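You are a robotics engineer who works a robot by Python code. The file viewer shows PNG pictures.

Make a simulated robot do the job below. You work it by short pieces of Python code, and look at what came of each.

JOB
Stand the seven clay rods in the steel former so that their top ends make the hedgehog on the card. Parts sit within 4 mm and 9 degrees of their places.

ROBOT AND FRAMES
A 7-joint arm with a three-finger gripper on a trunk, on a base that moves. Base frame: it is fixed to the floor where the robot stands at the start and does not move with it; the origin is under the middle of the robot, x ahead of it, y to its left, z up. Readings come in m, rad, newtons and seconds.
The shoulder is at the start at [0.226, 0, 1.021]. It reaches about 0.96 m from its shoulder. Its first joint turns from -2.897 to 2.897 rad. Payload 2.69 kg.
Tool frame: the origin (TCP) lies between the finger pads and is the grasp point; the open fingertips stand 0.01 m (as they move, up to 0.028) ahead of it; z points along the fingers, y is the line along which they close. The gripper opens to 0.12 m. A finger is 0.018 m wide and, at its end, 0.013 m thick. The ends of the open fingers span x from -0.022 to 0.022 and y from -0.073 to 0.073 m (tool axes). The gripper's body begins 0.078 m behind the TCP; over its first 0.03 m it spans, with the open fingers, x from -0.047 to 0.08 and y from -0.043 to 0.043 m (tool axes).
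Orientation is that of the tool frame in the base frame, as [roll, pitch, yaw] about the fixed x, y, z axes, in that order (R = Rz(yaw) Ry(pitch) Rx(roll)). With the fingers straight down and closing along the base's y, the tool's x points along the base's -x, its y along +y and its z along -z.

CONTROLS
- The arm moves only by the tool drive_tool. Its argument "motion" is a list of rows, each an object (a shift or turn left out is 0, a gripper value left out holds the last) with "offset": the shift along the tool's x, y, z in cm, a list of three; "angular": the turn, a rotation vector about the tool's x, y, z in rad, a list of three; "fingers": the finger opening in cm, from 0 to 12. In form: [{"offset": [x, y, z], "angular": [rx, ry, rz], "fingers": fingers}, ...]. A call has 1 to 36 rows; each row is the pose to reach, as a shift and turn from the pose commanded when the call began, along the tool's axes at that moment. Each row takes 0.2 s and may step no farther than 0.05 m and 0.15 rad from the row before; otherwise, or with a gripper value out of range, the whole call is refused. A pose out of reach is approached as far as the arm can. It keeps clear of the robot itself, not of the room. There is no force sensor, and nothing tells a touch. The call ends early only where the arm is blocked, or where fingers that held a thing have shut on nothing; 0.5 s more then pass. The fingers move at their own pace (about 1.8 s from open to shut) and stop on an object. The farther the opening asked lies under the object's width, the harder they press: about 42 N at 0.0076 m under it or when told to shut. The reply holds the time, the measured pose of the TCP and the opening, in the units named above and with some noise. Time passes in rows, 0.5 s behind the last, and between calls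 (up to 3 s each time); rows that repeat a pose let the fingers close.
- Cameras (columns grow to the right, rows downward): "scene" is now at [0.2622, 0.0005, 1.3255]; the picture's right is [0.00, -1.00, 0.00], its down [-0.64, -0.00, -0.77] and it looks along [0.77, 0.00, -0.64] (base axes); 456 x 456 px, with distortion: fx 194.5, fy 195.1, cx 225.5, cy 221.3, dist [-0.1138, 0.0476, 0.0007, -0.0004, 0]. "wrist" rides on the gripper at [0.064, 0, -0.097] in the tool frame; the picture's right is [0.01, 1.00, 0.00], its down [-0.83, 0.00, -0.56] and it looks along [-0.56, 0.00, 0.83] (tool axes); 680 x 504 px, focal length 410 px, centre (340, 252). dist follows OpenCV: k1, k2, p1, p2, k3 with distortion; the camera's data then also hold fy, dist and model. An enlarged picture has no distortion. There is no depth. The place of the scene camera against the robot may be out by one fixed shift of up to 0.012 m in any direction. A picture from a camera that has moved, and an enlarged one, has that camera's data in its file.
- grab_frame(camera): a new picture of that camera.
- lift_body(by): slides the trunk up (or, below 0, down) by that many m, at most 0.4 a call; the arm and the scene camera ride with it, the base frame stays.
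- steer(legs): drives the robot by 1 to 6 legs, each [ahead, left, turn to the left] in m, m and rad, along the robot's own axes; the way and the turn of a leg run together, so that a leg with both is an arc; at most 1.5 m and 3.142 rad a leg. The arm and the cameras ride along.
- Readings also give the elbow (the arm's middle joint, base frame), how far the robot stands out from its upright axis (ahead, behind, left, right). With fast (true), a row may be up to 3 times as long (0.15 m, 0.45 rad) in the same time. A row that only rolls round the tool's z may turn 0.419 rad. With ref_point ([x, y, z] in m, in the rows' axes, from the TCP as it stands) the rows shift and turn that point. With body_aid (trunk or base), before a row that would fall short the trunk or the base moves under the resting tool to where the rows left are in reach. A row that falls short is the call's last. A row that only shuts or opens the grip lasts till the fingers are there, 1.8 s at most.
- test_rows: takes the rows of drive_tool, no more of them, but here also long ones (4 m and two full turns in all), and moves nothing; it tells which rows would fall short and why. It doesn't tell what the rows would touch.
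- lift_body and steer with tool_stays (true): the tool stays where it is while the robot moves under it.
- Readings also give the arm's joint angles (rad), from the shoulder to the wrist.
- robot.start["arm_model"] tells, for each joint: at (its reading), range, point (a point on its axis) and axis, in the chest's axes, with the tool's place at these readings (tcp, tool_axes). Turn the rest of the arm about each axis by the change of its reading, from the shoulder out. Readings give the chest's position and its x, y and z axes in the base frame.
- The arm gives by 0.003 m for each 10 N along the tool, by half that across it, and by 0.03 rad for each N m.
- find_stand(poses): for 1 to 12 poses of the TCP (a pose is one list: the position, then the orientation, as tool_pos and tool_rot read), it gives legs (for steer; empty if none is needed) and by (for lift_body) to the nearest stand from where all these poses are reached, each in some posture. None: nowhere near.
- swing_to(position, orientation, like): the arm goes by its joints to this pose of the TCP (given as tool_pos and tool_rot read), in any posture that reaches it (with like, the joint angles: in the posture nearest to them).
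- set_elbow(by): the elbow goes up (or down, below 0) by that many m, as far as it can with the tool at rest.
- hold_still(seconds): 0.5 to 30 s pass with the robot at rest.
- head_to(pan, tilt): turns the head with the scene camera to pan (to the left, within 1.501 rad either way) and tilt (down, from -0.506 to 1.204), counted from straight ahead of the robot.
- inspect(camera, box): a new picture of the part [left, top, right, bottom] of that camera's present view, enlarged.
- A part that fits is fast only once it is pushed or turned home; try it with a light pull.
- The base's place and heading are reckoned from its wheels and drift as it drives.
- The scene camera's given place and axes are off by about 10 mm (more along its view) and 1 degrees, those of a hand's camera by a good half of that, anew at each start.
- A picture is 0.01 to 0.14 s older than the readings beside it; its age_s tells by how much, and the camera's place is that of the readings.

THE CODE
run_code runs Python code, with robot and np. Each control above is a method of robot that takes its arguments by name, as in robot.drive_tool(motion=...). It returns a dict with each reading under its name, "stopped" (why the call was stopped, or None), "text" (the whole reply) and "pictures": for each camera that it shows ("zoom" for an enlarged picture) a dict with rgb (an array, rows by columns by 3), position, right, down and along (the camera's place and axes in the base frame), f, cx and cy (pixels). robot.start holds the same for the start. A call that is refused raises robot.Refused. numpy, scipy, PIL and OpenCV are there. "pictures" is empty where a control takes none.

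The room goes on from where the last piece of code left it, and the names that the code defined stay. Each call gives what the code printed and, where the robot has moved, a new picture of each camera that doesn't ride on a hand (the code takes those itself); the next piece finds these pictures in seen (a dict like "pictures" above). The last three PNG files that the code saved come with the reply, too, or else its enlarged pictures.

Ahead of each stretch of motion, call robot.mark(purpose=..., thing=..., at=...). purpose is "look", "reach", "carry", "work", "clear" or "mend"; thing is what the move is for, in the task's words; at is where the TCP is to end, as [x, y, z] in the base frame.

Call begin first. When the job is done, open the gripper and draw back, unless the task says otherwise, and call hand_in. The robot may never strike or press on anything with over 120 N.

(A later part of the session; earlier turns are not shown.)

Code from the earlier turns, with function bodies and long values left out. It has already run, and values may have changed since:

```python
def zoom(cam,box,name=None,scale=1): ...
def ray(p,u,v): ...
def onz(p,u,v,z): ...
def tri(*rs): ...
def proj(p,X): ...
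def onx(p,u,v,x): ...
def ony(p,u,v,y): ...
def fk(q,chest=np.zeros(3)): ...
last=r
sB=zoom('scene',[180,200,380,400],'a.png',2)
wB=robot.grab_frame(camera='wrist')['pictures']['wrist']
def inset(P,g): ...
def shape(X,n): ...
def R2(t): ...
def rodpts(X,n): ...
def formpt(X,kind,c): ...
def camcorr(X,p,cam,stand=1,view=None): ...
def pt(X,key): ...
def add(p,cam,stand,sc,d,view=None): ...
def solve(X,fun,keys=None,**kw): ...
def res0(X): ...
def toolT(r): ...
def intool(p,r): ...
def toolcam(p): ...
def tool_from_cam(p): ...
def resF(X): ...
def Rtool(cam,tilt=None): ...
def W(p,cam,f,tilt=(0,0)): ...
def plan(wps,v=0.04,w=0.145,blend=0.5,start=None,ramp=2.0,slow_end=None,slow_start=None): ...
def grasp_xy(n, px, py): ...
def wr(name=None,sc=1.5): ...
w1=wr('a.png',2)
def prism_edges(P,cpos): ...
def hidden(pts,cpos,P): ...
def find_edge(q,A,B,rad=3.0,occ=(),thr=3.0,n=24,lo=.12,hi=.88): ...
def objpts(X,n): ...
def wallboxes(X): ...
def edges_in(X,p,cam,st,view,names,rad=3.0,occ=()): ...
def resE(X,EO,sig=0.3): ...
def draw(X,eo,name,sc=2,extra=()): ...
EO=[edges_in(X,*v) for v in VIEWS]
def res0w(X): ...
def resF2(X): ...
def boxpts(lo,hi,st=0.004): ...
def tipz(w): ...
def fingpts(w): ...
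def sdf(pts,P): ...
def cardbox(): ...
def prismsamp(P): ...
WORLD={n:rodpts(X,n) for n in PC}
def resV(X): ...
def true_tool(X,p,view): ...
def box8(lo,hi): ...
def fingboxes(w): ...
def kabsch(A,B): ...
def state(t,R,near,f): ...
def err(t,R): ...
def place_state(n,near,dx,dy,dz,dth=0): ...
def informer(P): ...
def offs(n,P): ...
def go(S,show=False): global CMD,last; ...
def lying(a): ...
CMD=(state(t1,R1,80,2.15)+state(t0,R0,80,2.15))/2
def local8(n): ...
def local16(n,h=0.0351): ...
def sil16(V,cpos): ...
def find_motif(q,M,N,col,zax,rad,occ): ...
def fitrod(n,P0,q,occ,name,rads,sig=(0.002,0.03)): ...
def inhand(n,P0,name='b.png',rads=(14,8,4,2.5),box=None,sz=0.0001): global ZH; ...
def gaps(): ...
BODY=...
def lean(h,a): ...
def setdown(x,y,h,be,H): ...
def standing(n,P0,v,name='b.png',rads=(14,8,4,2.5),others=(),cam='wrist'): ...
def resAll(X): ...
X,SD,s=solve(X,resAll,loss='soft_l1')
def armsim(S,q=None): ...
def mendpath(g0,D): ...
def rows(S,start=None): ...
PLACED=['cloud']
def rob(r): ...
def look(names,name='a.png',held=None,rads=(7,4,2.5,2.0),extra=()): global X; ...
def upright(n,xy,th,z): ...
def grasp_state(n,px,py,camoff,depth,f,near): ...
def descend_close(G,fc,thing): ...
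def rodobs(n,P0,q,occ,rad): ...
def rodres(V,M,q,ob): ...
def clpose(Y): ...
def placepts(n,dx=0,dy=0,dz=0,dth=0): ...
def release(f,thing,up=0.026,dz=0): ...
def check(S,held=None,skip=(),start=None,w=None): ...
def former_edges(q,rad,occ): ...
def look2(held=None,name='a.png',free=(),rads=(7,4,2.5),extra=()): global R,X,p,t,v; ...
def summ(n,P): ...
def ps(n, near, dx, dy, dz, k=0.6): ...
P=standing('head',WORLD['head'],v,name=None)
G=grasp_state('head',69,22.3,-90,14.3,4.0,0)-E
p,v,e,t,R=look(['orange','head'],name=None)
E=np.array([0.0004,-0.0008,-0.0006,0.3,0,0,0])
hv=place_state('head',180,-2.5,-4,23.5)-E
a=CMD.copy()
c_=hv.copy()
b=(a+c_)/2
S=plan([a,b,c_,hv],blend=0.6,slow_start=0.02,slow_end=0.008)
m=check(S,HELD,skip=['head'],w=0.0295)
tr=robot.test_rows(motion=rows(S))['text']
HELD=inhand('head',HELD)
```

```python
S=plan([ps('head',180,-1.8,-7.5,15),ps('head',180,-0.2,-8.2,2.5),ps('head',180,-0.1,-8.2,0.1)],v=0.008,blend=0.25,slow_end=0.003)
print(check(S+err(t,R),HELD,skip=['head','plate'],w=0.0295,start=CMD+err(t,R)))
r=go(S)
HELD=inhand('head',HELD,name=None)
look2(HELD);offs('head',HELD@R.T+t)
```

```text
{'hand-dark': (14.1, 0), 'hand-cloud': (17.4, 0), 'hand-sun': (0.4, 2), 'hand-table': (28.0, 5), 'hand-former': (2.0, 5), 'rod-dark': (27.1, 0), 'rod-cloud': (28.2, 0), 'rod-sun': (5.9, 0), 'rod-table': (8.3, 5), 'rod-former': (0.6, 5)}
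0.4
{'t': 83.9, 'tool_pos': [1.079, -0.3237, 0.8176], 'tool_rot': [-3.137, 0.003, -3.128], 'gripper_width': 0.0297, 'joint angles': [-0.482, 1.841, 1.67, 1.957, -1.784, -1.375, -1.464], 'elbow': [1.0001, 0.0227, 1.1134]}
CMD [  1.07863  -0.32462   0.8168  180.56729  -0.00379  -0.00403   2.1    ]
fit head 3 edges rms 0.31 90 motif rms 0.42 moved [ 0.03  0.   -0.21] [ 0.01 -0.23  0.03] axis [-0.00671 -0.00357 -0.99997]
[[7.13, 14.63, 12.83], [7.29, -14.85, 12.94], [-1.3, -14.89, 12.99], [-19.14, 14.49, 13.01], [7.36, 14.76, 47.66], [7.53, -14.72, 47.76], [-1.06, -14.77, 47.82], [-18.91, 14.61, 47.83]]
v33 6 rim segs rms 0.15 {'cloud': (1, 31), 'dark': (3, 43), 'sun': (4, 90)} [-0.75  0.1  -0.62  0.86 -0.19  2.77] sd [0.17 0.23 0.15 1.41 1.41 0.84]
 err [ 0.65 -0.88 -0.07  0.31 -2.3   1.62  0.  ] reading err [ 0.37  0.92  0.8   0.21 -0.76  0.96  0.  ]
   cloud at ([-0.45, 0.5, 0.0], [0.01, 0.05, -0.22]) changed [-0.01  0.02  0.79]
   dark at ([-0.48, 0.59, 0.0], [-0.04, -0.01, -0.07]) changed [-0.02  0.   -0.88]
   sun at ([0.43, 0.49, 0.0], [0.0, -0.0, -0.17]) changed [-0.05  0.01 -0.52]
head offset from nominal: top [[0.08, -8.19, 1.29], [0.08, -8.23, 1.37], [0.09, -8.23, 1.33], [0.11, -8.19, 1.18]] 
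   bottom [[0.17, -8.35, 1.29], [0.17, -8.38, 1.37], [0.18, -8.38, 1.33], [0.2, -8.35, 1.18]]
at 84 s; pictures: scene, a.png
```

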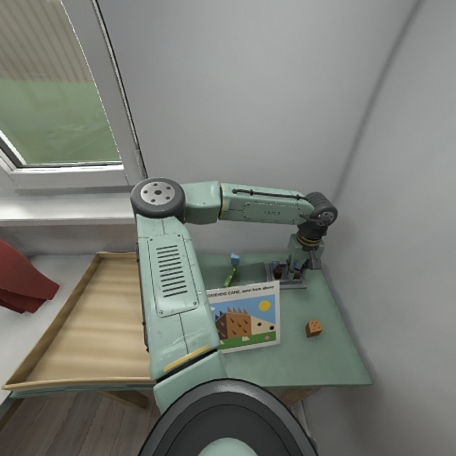

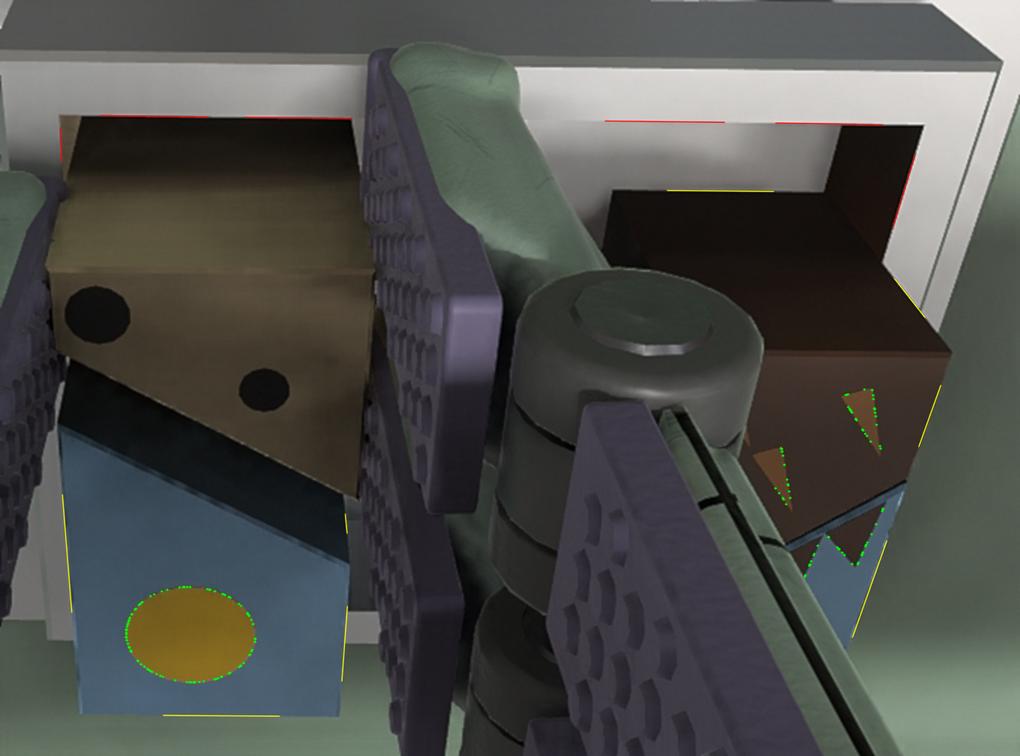

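```python
a=CMD.copy();a[2]-=0.001
o=a.copy();o[6]=3.5
fy=np.r_[R2(X['former'][2])@[0,1],0]
b=o.copy();b[:3]-=0.0072*fy;b[2]+=0.0008
c=b.copy();c[6]=2.2
robot.mark(purpose='reach',thing='head clay rod',at=[float(k) for k in b[:3]])
r=go(np.r_[[a,a,o],plan([b],start=o,v=0.008),[b,c,c]])
WORLD['head']=placepts('head',0.1,-8.25)
look2(extra=[WORLD['head']])
HELD=inhand('head',(WORLD['head']-t)@R,rads=(20,10,5,2.5));print(summ('head',HELD@R.T+t))
```

```text
{'t': 86.6, 'tool_pos': [1.0727, -0.3245, 0.8162], 'tool_rot': [-3.137, 0.004, -3.126], 'gripper_width': 0.0297, 'joint angles': [-0.485, 1.841, 1.667, 1.979, -1.78, -1.374, -1.484], 'elbow': [1.004, 0.0261, 1.1135]}
CMD [  1.07143  -0.3247    0.8166  180.56729  -0.00379  -0.00403   2.2    ]
v34 5 rim segs rms 0.13 {'cloud': (1, 22), 'dark': (3, 28), 'sun': (5, 90)} [-0.01 -1.33 -0.44  0.24 -0.42  2.26] sd [0.17 0.26 0.19 1.43 1.5  0.93]
 err [ 1.03 -0.8  -0.43  0.37 -1.62 -0.91  0.  ] reading err [ 1.27  0.2  -0.4   0.33 -0.74 -0.04  0.  ]
   cloud at ([-0.46, 0.49, 0.0], [0.01, 0.05, -0.21]) changed [-0.01  0.01  0.06]
   dark at ([-0.46, 0.53, 0.0], [-0.04, -0.01, -0.08]) changed [-0.05 -0.03 -0.2 ]
   sun at ([0.42, 0.5, 0.0], [0.0, 0.0, -0.23]) changed [ 0.    0.02 -1.12]
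fit head 4 edges rms 0.72 90 motif rms 0.28 moved [-1.04  0.01  0.58] [ 0.49 -2.3  -0.19] axis [ 0.03535  0.00305 -0.99937]
[[0.44, 14.63, 14.08], [0.5, -14.85, 13.99], [-8.08, -14.86, 13.69], [-25.82, 14.58, 13.15], [-0.79, 14.53, 48.88], [-0.73, -14.95, 48.79], [-9.32, -14.97, 48.49], [-27.05, 14.48, 47.95]]
([0.08, -7.55, 0.0], [2.31, -0.48, 0.2])
at 87 s; pictures: scene, a.png, b.png
```

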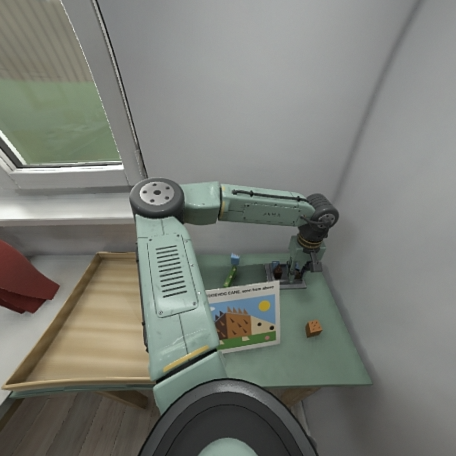

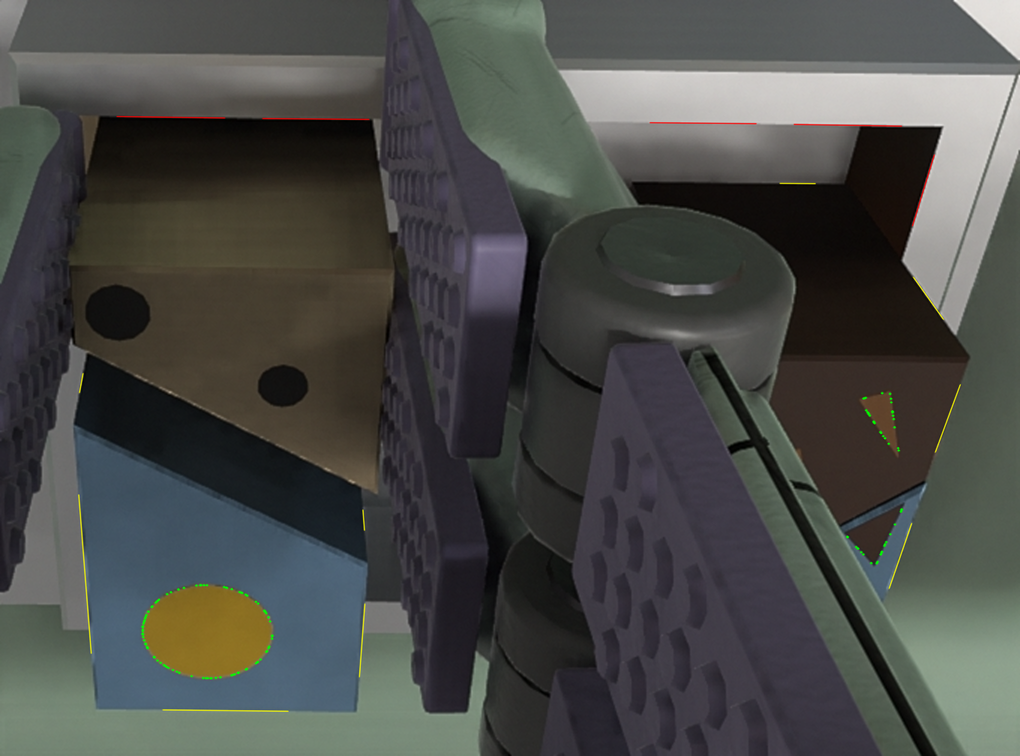

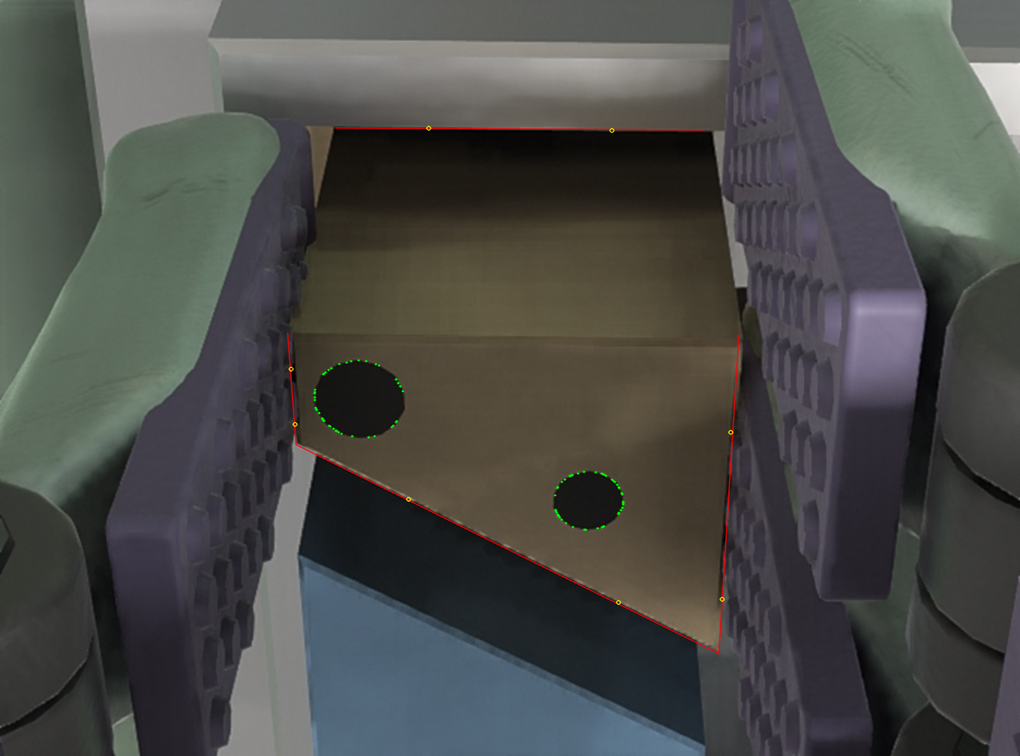

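```python
def inhand(n,P0,name='b.png',rads=(14,8,4,2.5),walls=False,sr=0.03):
    U=proj(camcorr(X,toolcam(wB),'wrist'),P0);box=[int(a) for a in np.r_[np.maximum(U.min(0)-22,0),np.minimum(U.max(0)+22,[680,504])]]
    global ZH
    ZH=zoom('wrist',box);q=camcorr(X,toolcam(ZH),'wrist');occ=fingboxes(last['gripper_width']+0.001)[:3]
    if walls:occ=occ+[(B-t)@R for B in wallboxes(X)+[WORLD[k] for k in PLACED]]
    P=fitrod(n,P0,q,occ,name,rads,sig=(0.002,sr))
    c=P.mean(0);d=c-q['position'];P=P+d*(P0.mean(0)[2]-c[2])/d[2]
    print(np.round(P*1000,2).tolist());return P
HELD=inhand('head',(WORLD['head']-t)@R,name=None,rads=(8,4,2.5),walls=True,sr=0.003);sm=summ('head',HELD@R.T+t);print(sm)
assert abs(sm[1][0])<0.8
S=plan([ps('head',180,0.1,-0.8,0.4,0),ps('head',180,0.5,0.85,0.2,0)],v=0.003,blend=0.25,slow_end=0.0015)
print(check(S+err(t,R),HELD,skip=['head','plate'],w=0.0295,start=CMD+err(t,R)))
robot.mark(purpose='carry',thing='head clay rod',at=[float(k) for k in S[-1,:3]])
r=go(S)
look2(HELD,free=['sun'])
HELD=inhand('head',HELD,name=None,rads=(8,4,2.5),walls=True);offs('head',HELD@R.T+t)
```

```text
fit head 4 edges rms 0.45 90 motif rms 0.39 moved [-0.13  0.18  0.06] [ 0.02 -0.41  0.08] axis [ 0.00232 -0.00517 -0.99998]
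[[0.4, 14.69, 13.66], [0.6, -14.78, 13.81], [-7.99, -14.84, 13.79], [-25.87, 14.52, 13.6], [0.32, 14.87, 48.48], [0.52, -14.6, 48.64], [-8.07, -14.66, 48.62], [-25.96, 14.69, 48.42]]
([-0.08, -8.15, -0.0], [0.41, -0.02, -0.08])
{'hand-dark': (16.6, 0), 'hand-cloud': (21.2, 5), 'hand-sun': (-0.0, 4), 'hand-table': (28.5, 0), 'hand-former': (2.5, 0), 'rod-dark': (29.9, 0), 'rod-sun': (-0.0, 5), 'rod-table': (8.2, 0), 'rod-former': (0.0, 5)}
-0.0
{'t': 88.1, 'tool_pos': [1.0814, -0.3248, 0.8182], 'tool_rot': [-3.137, 0.003, -3.128], 'gripper_width': 0.0297, 'joint angles': [-0.482, 1.834, 1.667, 1.951, -1.78, -1.382, -1.459], 'elbow': [1.0009, 0.0248, 1.1129]}
CMD [  1.08044  -0.32519   0.8168  180.65111  -0.00379  -0.00403   2.2    ]
v35 6 rim segs rms 0.11 {'cloud': (1, 32), 'dark': (3, 43), 'sun': (3, 90)} [-0.4   0.89 -0.13  0.97 -0.72  3.5 ] sd [0.17 0.24 0.15 1.49 1.4  0.85]
 err [ 0.6  -0.3  -0.1   0.34  0.69  0.43  0.  ] reading err [ 0.96  0.39  1.4   0.13 -0.76  0.96  0.  ]
   cloud at ([-0.47, 0.5, 0.0], [0.01, 0.05, -0.18]) changed [0.01 0.01 0.6 ]
   dark at ([-0.45, 0.54, 0.0], [-0.04, -0.01, -0.13]) changed [ 0.01 -0.   -0.82]
   sun at ([0.43, 0.48, 0.0], [0.0, -0.0, -0.01]) changed [-0.02 -0.02  3.87]
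fit head 5 edges rms 0.71 90 motif rms 0.43 moved [ 0.32 -0.07 -0.2 ] [0.28 0.65 0.38] axis [-0.00899 -0.00036 -0.99996]
[[0.31, 14.76, 13.63], [0.71, -14.71, 13.64], [-7.88, -14.83, 13.72], [-25.96, 14.41, 13.87], [0.62, 14.78, 48.46], [1.02, -14.7, 48.46], [-7.57, -14.82, 48.54], [-25.65, 14.42, 48.69]]
head offset from nominal: top [[-0.11, 0.38, 0.51], [-0.11, 0.17, 0.6], [-0.05, 0.16, 0.55], [0.08, 0.37, 0.37]] 
   bottom [[-0.01, 0.19, 0.52], [-0.01, -0.02, 0.6], [0.05, -0.02, 0.55], [0.18, 0.19, 0.37]]
at 88 s; pictures: scene, a.png
```

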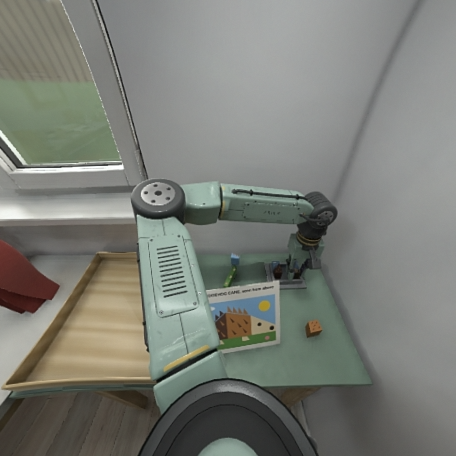

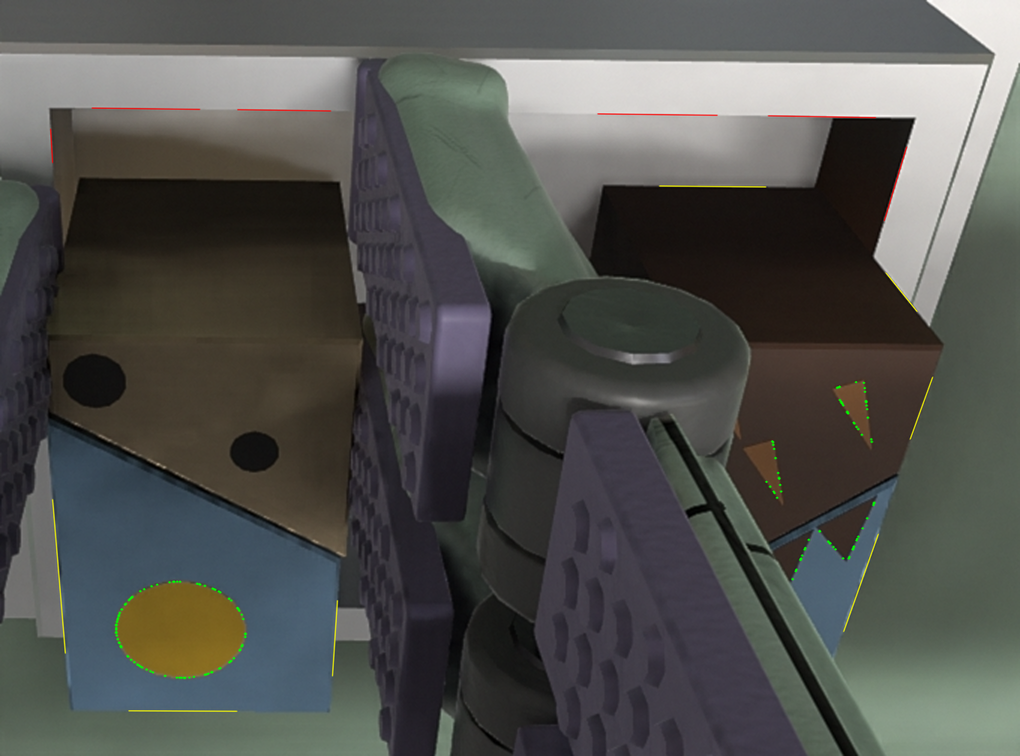

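```python
a=ps('head',180,0.6,1.0,0.2,0);print((a-CMD)*1000)
r=go([a,a])
look2(HELD,free=['sun'])
HELD=inhand('head',HELD,name=None,rads=(8,4,2.5),walls=True);offs('head',HELD@R.T+t)
```

```text
[  0.83184  -0.64684  -0.31014 408.27283   0.        0.        0.     ]
{'t': 88.5, 'tool_pos': [1.0807, -0.3241, 0.8189], 'tool_rot': [-3.138, 0.001, -3.128], 'gripper_width': 0.0297, 'joint angles': [-0.478, 1.834, 1.669, 1.948, -1.782, -1.384, -1.459], 'elbow': [1.0051, 0.0227, 1.1132]}
CMD [  1.08127  -0.32584   0.81649 181.05938  -0.00379  -0.00403   2.2    ]
v36 6 rim segs rms 0.06 {'cloud': (1, 26), 'dark': (4, 41), 'sun': (3, 90)} [-1.38 -1.85 -0.84  0.4  -0.46  3.56] sd [0.16 0.24 0.14 1.46 1.31 0.82]
 err [-0.06 -0.1   0.34 -0.12  0.19  2.92  0.  ] reading err [-0.57  1.74  2.41 -0.28  0.21  2.98  0.  ]
   cloud at ([-0.34, 0.41, 0.0], [0.01, 0.05, -0.09]) changed [-0.08 -0.14  1.58]
   dark at ([-0.47, 0.56, 0.0], [-0.04, -0.01, -0.07]) changed [0.02 0.02 1.02]
   sun at ([0.51, 0.68, 0.0], [0.0, 0.0, 0.2]) changed [ 0.21 -0.08  3.61]
fit head 3 edges rms 0.23 90 motif rms 0.38 moved [ 0.25 -0.08 -0.4 ] [ 0.29 -0.05  0.09] axis [-0.00809  0.00474 -0.99996]
[[0.32, 14.78, 13.72], [0.76, -14.69, 13.57], [-7.83, -14.82, 13.64], [-25.95, 14.39, 13.93], [0.6, 14.62, 48.54], [1.04, -14.86, 48.4], [-7.55, -14.99, 48.47], [-25.67, 14.22, 48.75]]
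head offset from nominal: top [[0.33, 0.52, 0.56], [0.33, 0.24, 0.81], [0.41, 0.23, 0.75], [0.59, 0.52, 0.37]] 
   bottom [[0.62, 0.28, 0.56], [0.62, -0.01, 0.81], [0.7, -0.01, 0.75], [0.88, 0.28, 0.38]]
at 89 s; pictures: scene, a.png
```

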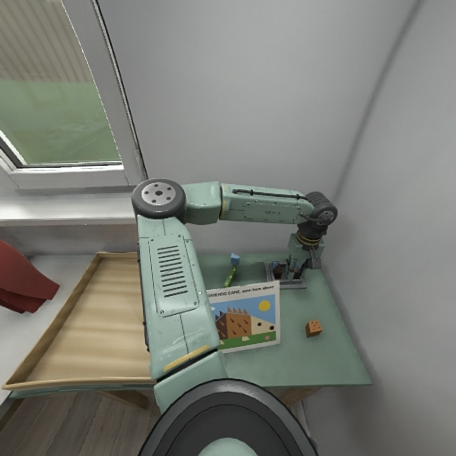

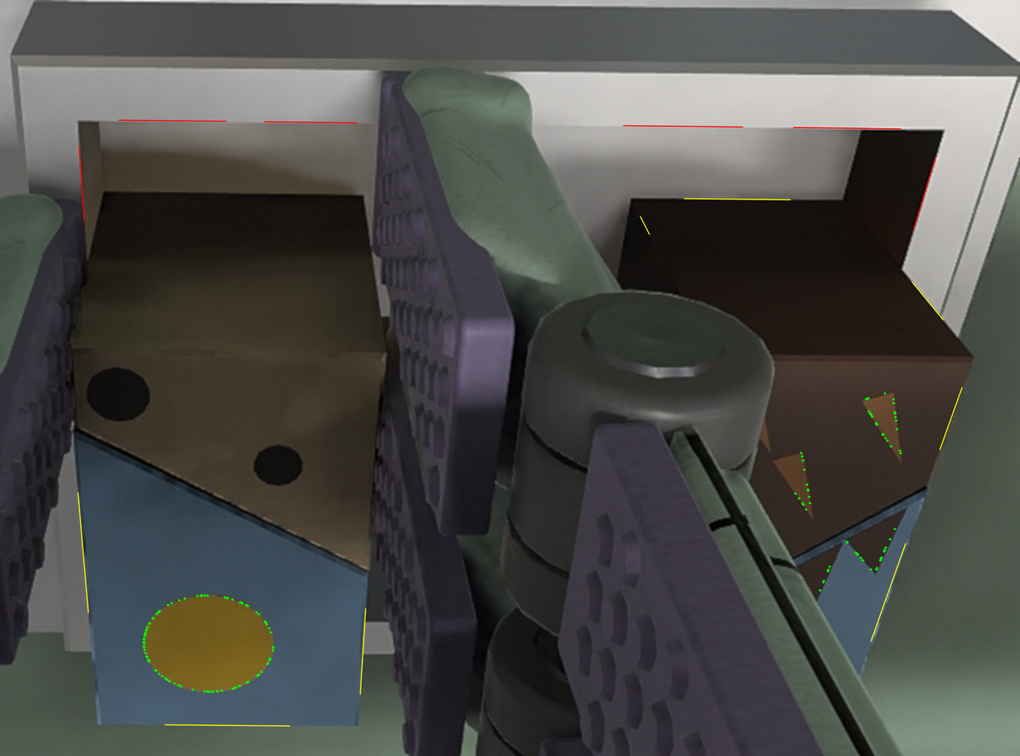

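```python
o=CMD.copy();o[6]=3.8;a=o.copy();a[2]+=0.026;a[0]-=0.003
robot.mark(purpose='clear',thing='head clay rod',at=[float(k) for k in a[:3]])
m_=o.copy();m_[0]-=0.002;m_[2]+=0.003
r=go(np.r_[[o],plan([m_,a],start=o,v=0.025,slow_start=0.006,blend=0.1)])
PLACED.append('head');WORLD['head']=placepts('head',0.5,0.35)
look2(free=['sun','head','cloud','dark'])
```

```text
{'t': 90.1, 'tool_pos': [1.0786, -0.326, 0.8434], 'tool_rot': [-3.139, 0.003, -3.119], 'gripper_width': 0.0385, 'joint angles': [-0.489, 1.876, 1.625, 1.948, -1.834, -1.408, -1.461], 'elbow': [0.9975, 0.0243, 1.1275]}
CMD [  1.07827  -0.32584   0.84249 181.05938  -0.00379  -0.00403   3.8    ]
v37 8 rim segs rms 0.10 {'cloud': (0, 0), 'dark': (3, 0), 'sun': (3, 90), 'head': (5, 90)} [ 0.09 -1.71  0.08 -0.61 -0.17  3.67] sd [0.17 0.27 0.15 1.45 1.14 0.84]
 err [ 0.33 -0.3   0.34  0.33 -1.31  1.6   0.  ] reading err [ 0.33 -0.16  0.91  0.23  1.27  0.97  0.  ]
   cloud at ([-0.34, 0.41, 0.0], [0.01, 0.05, -0.09]) changed [ 0.  0. -0.]
   dark at ([-0.4, 0.51, 0.0], [-0.04, -0.0, -0.64]) changed [-0.04 -0.07 -9.84]
   sun at ([0.47, 0.5, 0.0], [0.0, 0.0, 0.08]) changed [-0.18  0.04 -2.04]
   head at ([0.4, 0.15, 0.0], [-0.0, 0.0, -0.24]) changed [-0.2   0.1  -4.24]
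at 90 s; pictures: scene, a.png
```

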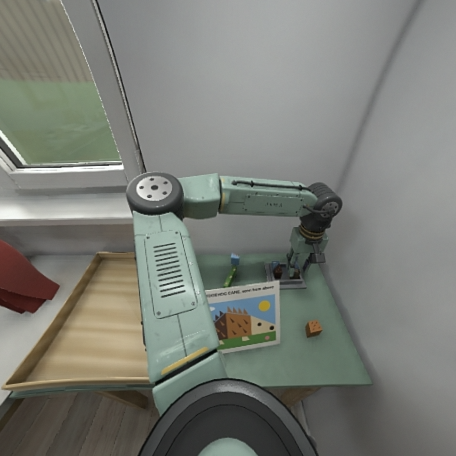

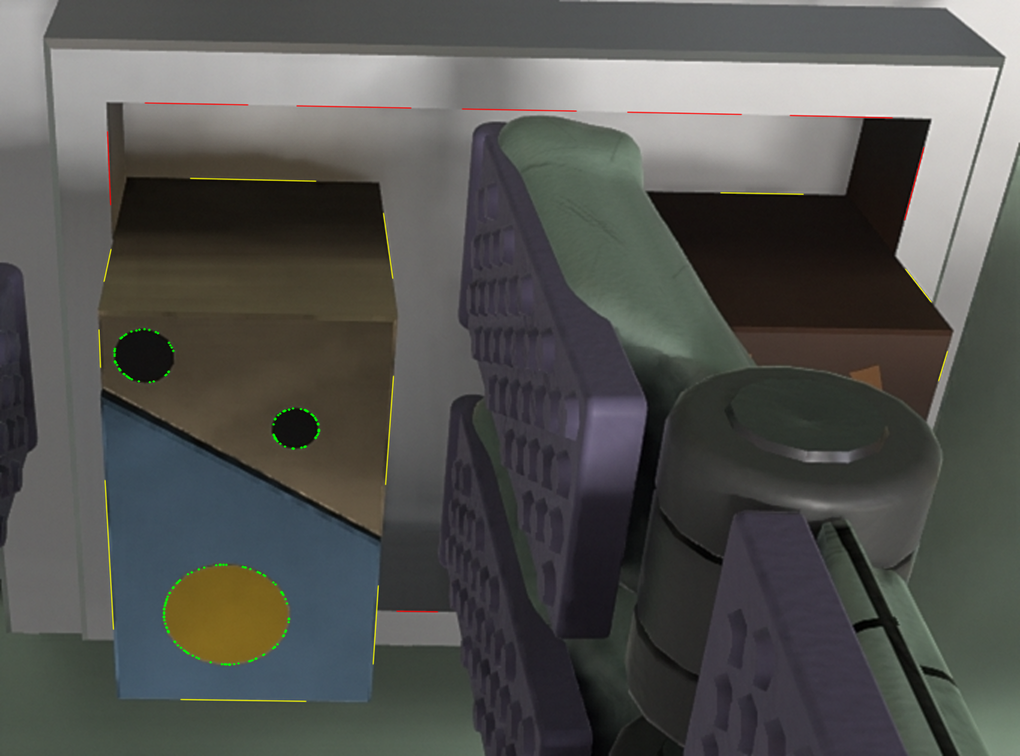

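```python
WORLD['cloud']=placepts('cloud',-0.5,0.52,0,-0.004);WORLD['dark']=placepts('dark',-0.52,0.62)
byv={e_[3]:e_[0] for e_ in EO if e_[0]['f']==410}
RS=[]
for pp,cam,vv,uvs in [(w1,'wrist','v1',[(1310,482),(1355,518)]),(byv['v6'],'wrist','v6',[(1215,842),(1305,985)]),(sB,'scene',None,[(610,198),(680,25)]),(byv['v9'],'wrist','v9',[(70,608),(10,672)])]:
    q=camcorr(X,pp,cam,1,vv)
    for u in uvs:
        o_,d_=ray(q,u[0]/2,u[1]/2);d_=d_*[1,1,0];RS.append((o_*[1,1,0],d_/np.linalg.norm(d_)))
print(tri(*RS))
def midgrasp(al,f):
    xt=37.5;yb=50-9*(xt+9-25)/29+0.27
    G=grasp_state('mid',xt,(63.74+yb)/2,180,12.5,f,260);tip=G[:3]-[0,0,0.028]
    G[4:6]=lean(G[3]-90,al);G[:3]=tip-0.028*Rtool(G[3],G[4:6])[:,2];return G
for al in (0,2,3,4,6):
    G=midgrasp(al,3.2);print(al,G);check([G],start=G)
    P=BODY@Rtool(G[3],G[4:6]).T+G[:3];print(P[BODY[:,2]>-0.141,0].max(),P[:,0].max())
print(np.round(armsim(plan([midgrasp(4,3.2)]))[-1],2))
```

```text
(array([ 1.22053, -0.45354,  0.     ]), [0.0001, 0.0007, 0.0007, 0.0004, 0.0, 0.0007, 0.0005, 0.0007])
0 [  1.16095  -0.13347   0.80975 259.67605  -0.       -0.        3.2    ]
{'hand-green': (12.2, 0), 'hand-mid': (5.7, 0), 'hand-table': (22.4, 0), 'hand-back': (-6.8, 0)}
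1.2086269457375791 1.222740338103263
2 [  1.15999  -0.13329   0.80974 259.67605  -0.00626  -0.03434   3.2    ]
{'hand-green': (11.6, 0), 'hand-mid': (5.2, 0), 'hand-table': (21.4, 0), 'hand-back': (1.7, 0)}
1.2049617203944025 1.2141894956574912
3 [  1.15951  -0.13321   0.80971 259.67605  -0.00938  -0.05151   3.2    ]
{'hand-green': (11.2, 0), 'hand-mid': (4.9, 0), 'hand-table': (20.9, 0), 'hand-back': (6.0, 0)}
1.203111173124132 1.2098904085880682
4 [  1.15903  -0.13312   0.80968 259.67605  -0.01251  -0.06868   3.2    ]
{'hand-green': (10.8, 0), 'hand-mid': (4.6, 0), 'hand-table': (20.4, 0), 'hand-back': (10.3, 0)}
1.2012494198525183 1.2055772887879084
6 [  1.15807  -0.13294   0.8096  259.67605  -0.01877  -0.10302   3.2    ]
{'hand-green': (10.1, 0), 'hand-mid': (4.1, 0), 'hand-table': (19.4, 0), 'hand-back': (18.2, 0)}
1.1974945669783008 1.1974945669783008
[-0.89  1.92  1.76  1.93 -1.79 -1.24 -2.38  0.92  0.14  1.14  0.21  1.02]
at 90 s; pictures: none, as the robot has not moved
```

```python
G=midgrasp(3.5,3.2)
E=np.array([0.001,-0.0003,0,0.3,0,0,0]);hv=G-E;hv[2]+=0.024;hv[0]-=0.002
a=CMD.copy();a[:3]+=[0.002,0.012,0.007];a[3]+=6
c_=hv.copy();c_[2]+=0.012;c_[0]-=0.012;c_[1]-=0.012;c_[3]-=4
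S=plan([a,c_,hv],blend=0.6,slow_end=0.01);m=check(np.r_[S,[G]])
tr=robot.test_rows(motion=rows(np.r_[S,[G]]))['text'];print(len(S),tr)
assert m>4 and tr.startswith('every')
robot.mark(purpose='reach',thing='middle sky clay rod',at=[float(k) for k in G[:3]])
r=go(S)
p,v,e,t,R=look(['mid','green'],name='a.png')
P=standing('mid',WORLD['mid'],v,name='b.png');print((P-WORLD['mid'])[:4]*1000);WORLD['mid']=P
```

```text
{'hand-green': (9.5, 13), 'hand-dark': (12.7, 0), 'hand-head': (12.2, 0), 'hand-cloud': (15.2, 1), 'hand-mid': (4.2, 14), 'hand-sun': (12.3, 0), 'hand-table': (20.7, 14), 'hand-former': (29.2, 0), 'hand-back': (8.1, 14)}
14 every row is in reach
{'t': 93.2, 'tool_pos': [1.1583, -0.1335, 0.8329], 'tool_rot': [-3.079, 0.002, -1.754], 'gripper_width': 0.0324, 'joint angles': [-0.909, 1.883, 1.667, 1.92, -1.789, -1.335, -2.374], 'elbow': [0.9163, 0.1453, 1.1292]}
CMD [  1.15627  -0.13286   0.8337  259.37605  -0.01095  -0.0601    3.2    ]
v38 18 edges rms 0.57 [-1.11398 -1.46811 -0.6699  -0.33406  0.93115  2.52004]
 true [ 1.1575  -0.13402  0.83364] z [ 0.06428 -0.01195 -0.99786] 
 err [ 1.24 -1.15 -0.06  0.05 -1.01 -4.23  0.  ] reading err [ 2.03 -0.64 -0.8   0.12  1.51 -1.81  0.  ]
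fit mid 8 edges rms 1.01 90 motif rms 0.31 moved [-0.09 -0.34  0.53] [-0.32  0.   -0.19] axis [0.00007 0.00566 0.99998]
[[-0.05277 -0.02095  0.08352]
 [ 0.03393 -0.06682 -0.06681]
 [ 0.04721  0.00539 -0.08833]
 [-0.04473  0.02274  0.0705 ]]
at 93 s; pictures: scene, a.png, b.png
```

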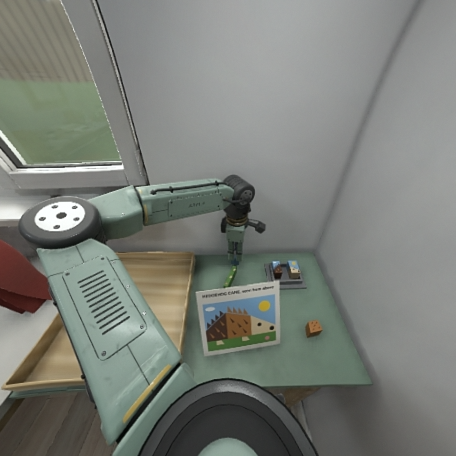

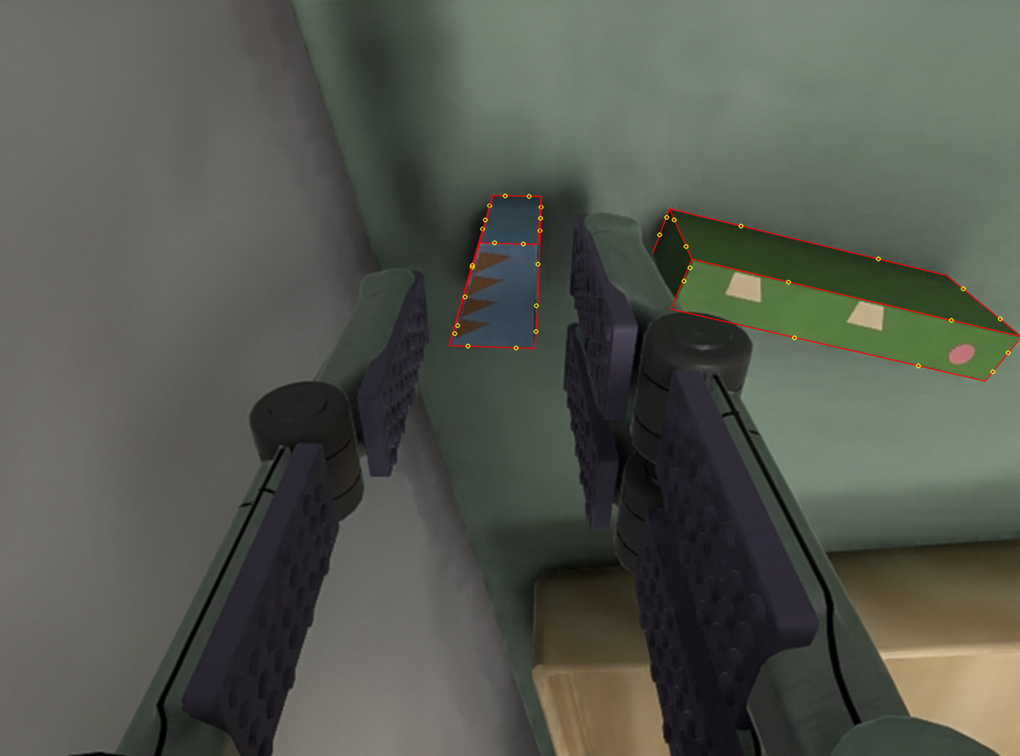

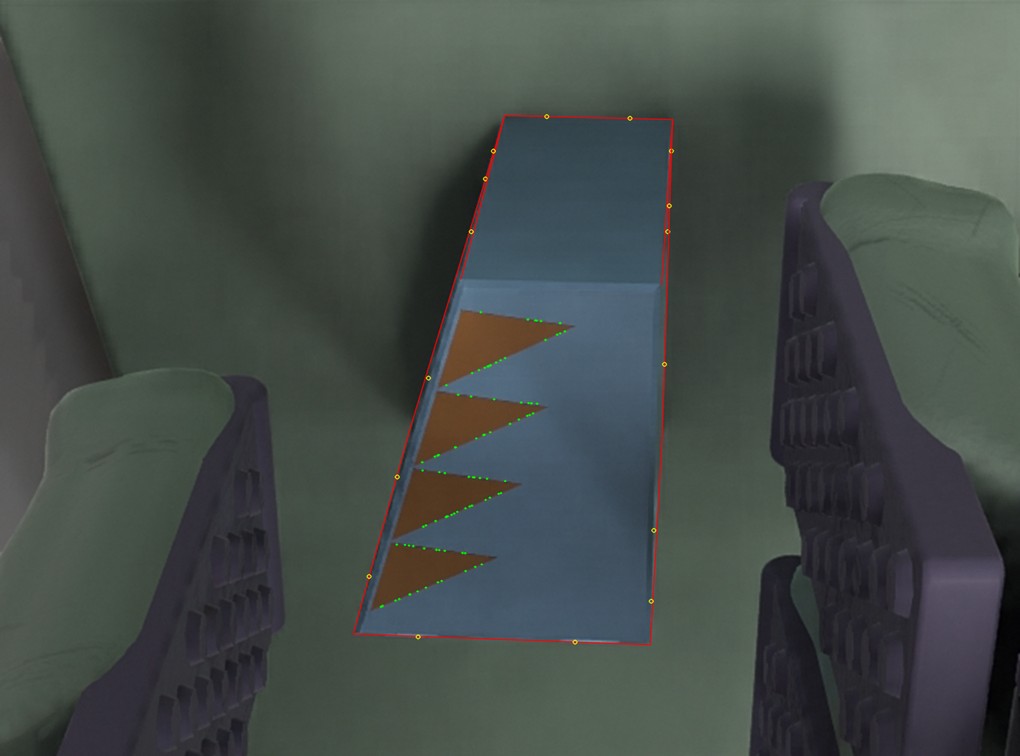

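```python
E=err(t,R)*[1,1,1,1,.5,.5,0]
G=midgrasp(3.4,3.2)-E
r=descend_close(G,1.25,'middle sky clay rod')
p,v,e,t,R=look(['green'],name='a.png',extra=[WORLD['mid']])
HELD=inhand('mid',(WORLD['mid']-t)@R,rads=(20,12,8,4,2.5))
print((HELD@R.T+t-WORLD['mid'])*1000)
```

```text
{'t': 95.5, 'tool_pos': [1.1591, -0.1322, 0.8113], 'tool_rot': [-3.087, 0.002, -1.756], 'gripper_width': 0.0201, 'joint angles': [-0.899, 1.848, 1.705, 1.916, -1.751, -1.318, -2.379], 'elbow': [0.9203, 0.1451, 1.1144]}
CMD [  1.15807  -0.13213   0.80976 259.43627  -0.01032  -0.05623   1.25   ]
v39 6 edges rms 0.26 [-1.80127 -1.52412  0.26258 -0.44766  0.59719  2.21115]
 true [ 1.15846 -0.13292  0.81032] z [ 0.05473 -0.01024 -0.99845] 
 err [ 0.4  -0.79  0.55 -0.08  0.08  1.47  0.  ] reading err [ 1.03 -0.07  1.54 -0.05  2.23  2.2   0.  ]
fit mid 6 edges rms 0.19 90 motif rms 0.37 moved [ 0.11  0.81 -0.07] [ 0.66  0.13 -0.99] axis [-0.00875 -0.043   -0.99904]
[[12.27, -4.4, 15.8], [-16.38, -12.66, 16.4], [-15.94, 9.69, 15.44], [12.53, 9.13, 15.21], [12.57, -2.9, 50.59], [-16.07, -11.17, 51.19], [-15.64, 11.19, 50.23], [12.83, 10.63, 50.0]]
[[-0.7445   0.20449  0.05407]
 [-1.19646  0.43742  0.06012]
 [-1.26147  0.0595  -0.1987 ]
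 [-0.78384 -0.02422 -0.10256]
 [-0.36345  0.02184  0.05764]
 [-0.81541  0.25477  0.06369]
 [-0.88042 -0.12315 -0.19513]
 [-0.40279 -0.20687 -0.09899]]
at 96 s; pictures: scene, a.png, b.png
```

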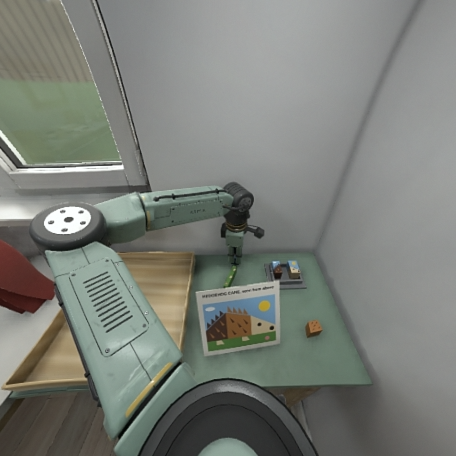

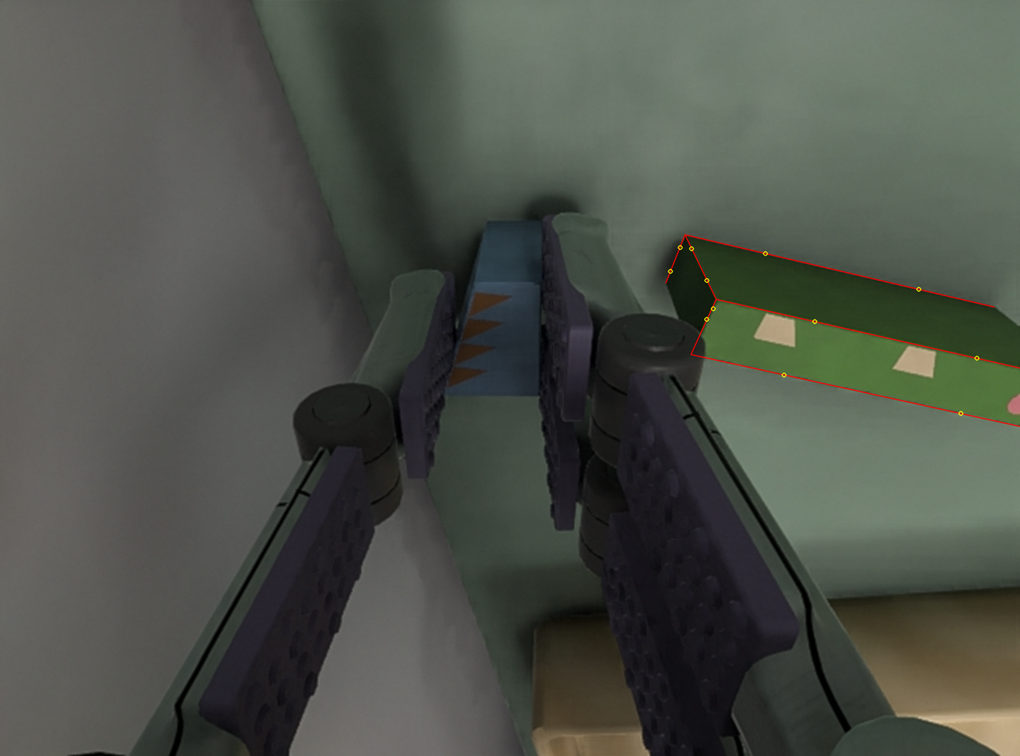

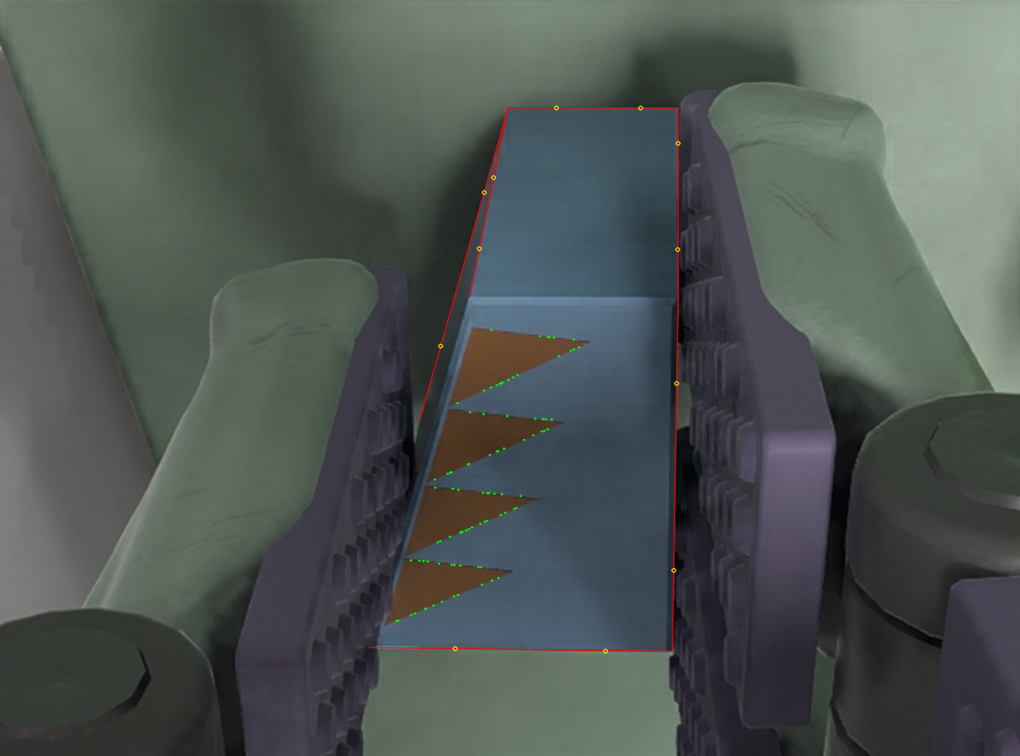

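```python
robot.mark(purpose='carry',thing='middle sky clay rod',at=[float(k) for k in place_state('mid',90,0,0,0)[:3]])
a=CMD.copy();a[2]+=0.006
r=go(plan([a],v=0.006))
H2=inhand('mid',HELD,name=None);slip=np.abs(H2-HELD).max()*1000;print('slip',slip)
HELD=H2
E=np.array([0.0006,-0.0004,-0.0004,0.25,0,0,0])
hv=place_state('mid',90,0,-2,35+5)-E;print(hv)
a=CMD.copy();a[2]+=0.04;a[3]-=6;a[0]-=0.004;a[1]-=0.004
c_=hv.copy();c_[2]+=0.008;c_[3]+=6;c_[1]+=0.004
b=a+(c_-a)*0.25;b[0]=1.125;b[2]=c_[2]
S=plan([a,b,c_,hv],blend=0.6,slow_start=0.02,slow_end=0.008)
m=check(S,HELD,skip=['mid'],w=0.0201);tr=robot.test_rows(motion=rows(S))['text'];print(len(S),tr)
```

```text
{'t': 96.3, 'tool_pos': [1.159, -0.131, 0.8162], 'tool_rot': [-3.087, 0.002, -1.756], 'gripper_width': 0.0201, 'joint angles': [-0.901, 1.854, 1.696, 1.916, -1.758, -1.325, -2.377], 'elbow': [0.92, 0.1464, 1.1162]}
CMD [  1.15807  -0.13213   0.81576 259.43627  -0.01032  -0.05623   1.25   ]
fit mid 6 edges rms 0.32 90 motif rms 0.37 moved [ 0.04 -0.   -0.07] [0.01 0.01 0.01] axis [-0.00892 -0.04287 -0.99904]
[[12.27, -4.4, 15.79], [-16.38, -12.67, 16.4], [-15.95, 9.69, 15.44], [12.53, 9.13, 15.21], [12.58, -2.9, 50.58], [-16.06, -11.17, 51.19], [-15.64, 11.18, 50.23], [12.84, 10.63, 50.0]]
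slip 0.007603079932701207
[ 1.11812 -0.29329  0.8586  89.27352 -0.00856  0.04295  1.25   ]
{'hand-green': (14.8, 0), 'hand-dark': (26.9, 24), 'hand-head': (27.0, 24), 'hand-cloud': (26.9, 24), 'hand-sun': (27.0, 24), 'hand-table': (27.1, 0), 'hand-back': (8.4, 0), 'rod-green': (19.2, 6), 'rod-dark': (5.6, 24), 'rod-head': (5.6, 24), 'rod-cloud': (5.6, 24), 'rod-sun': (5.6, 24), 'rod-table': (5.5, 0), 'rod-former': (22.6, 24)}
25 every row is in reach
at 96 s; pictures: scene, 228_zoom.png
```

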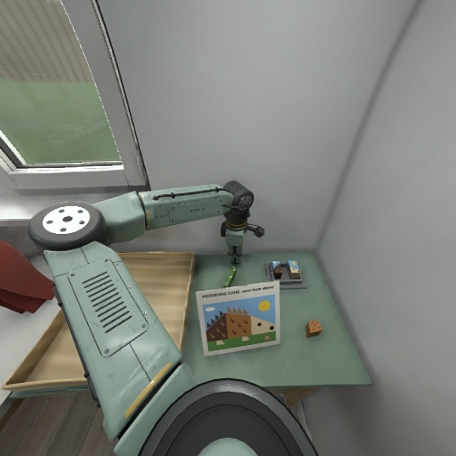

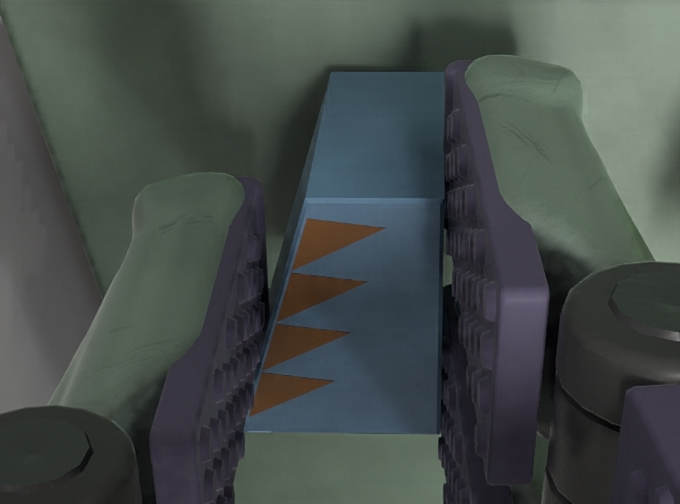

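```python
r=go(S)
HELD=inhand('mid',HELD,name=None)
look2(HELD,free=['sun','head','cloud','dark']);offs('mid',HELD@R.T+t)
zs=zoom('scene',[252,232,322,302],'b.png',2.4)
```

```text
{'t': 101.6, 'tool_pos': [1.1203, -0.2919, 0.859], 'tool_rot': [-3.1, 0.012, 1.558], 'gripper_width': 0.0201, 'joint angles': [-0.539, 1.702, 1.482, 1.826, -1.763, -1.625, 0.274], 'elbow': [1.0029, 0.0469, 1.0721]}
CMD [ 1.11812 -0.29329  0.8586  89.27352 -0.00856  0.04295  1.25   ]
fit mid 6 edges rms 0.46 90 motif rms 0.36 moved [ 0.   -0.03 -0.02] [ 0.15  0.05 -0.08] axis [-0.0099  -0.0402  -0.99914]
[[12.23, -4.4, 15.76], [-16.42, -12.64, 16.38], [-15.96, 9.72, 15.48], [12.51, 9.13, 15.22], [12.58, -3.0, 50.56], [-16.08, -11.24, 51.18], [-15.62, 11.12, 50.27], [12.86, 10.53, 50.01]]
v40 6 rim segs rms 0.03 {'cloud': (3, 90), 'dark': (3, 90), 'sun': (0, 0), 'head': (1, 0)} [ 1.36 -0.97  0.33 -0.83 -0.62  3.22] sd [0.32 0.31 0.21 1.65 1.68 1.  ]
 err [ 0.96  0.13 -0.03  0.29 -2.76 -1.75  0.  ] reading err [ 2.18  1.39  0.4  -0.02 -2.9  -1.21  0.  ]
   cloud at ([-0.52, 0.55, 0.0], [0.0, 0.0, -0.2]) changed [0.03 0.02 0.45]
   dark at ([-0.57, 0.65, 0.0], [0.0, 0.0, 0.0]) changed [0.03 0.05 0.05]
   sun at ([0.47, 0.5, 0.0], [0.0, -0.0, 0.08]) changed [ 0.  0. -0.]
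   head at ([0.17, 0.15, 0.0], [0.0, 0.0, -0.0]) changed [-0.    0.23  4.22]
mid offset from nominal: top [[-0.44, -1.62, 40.35], [-0.42, -1.56, 40.41], [-0.47, -1.56, 40.39], [-0.47, -1.62, 40.34]] 
   bottom [[-0.38, -1.65, 40.35], [-0.36, -1.59, 40.41], [-0.41, -1.59, 40.39], [-0.41, -1.65, 40.34]]
at 102 s; pictures: scene, a.png, b.png
```

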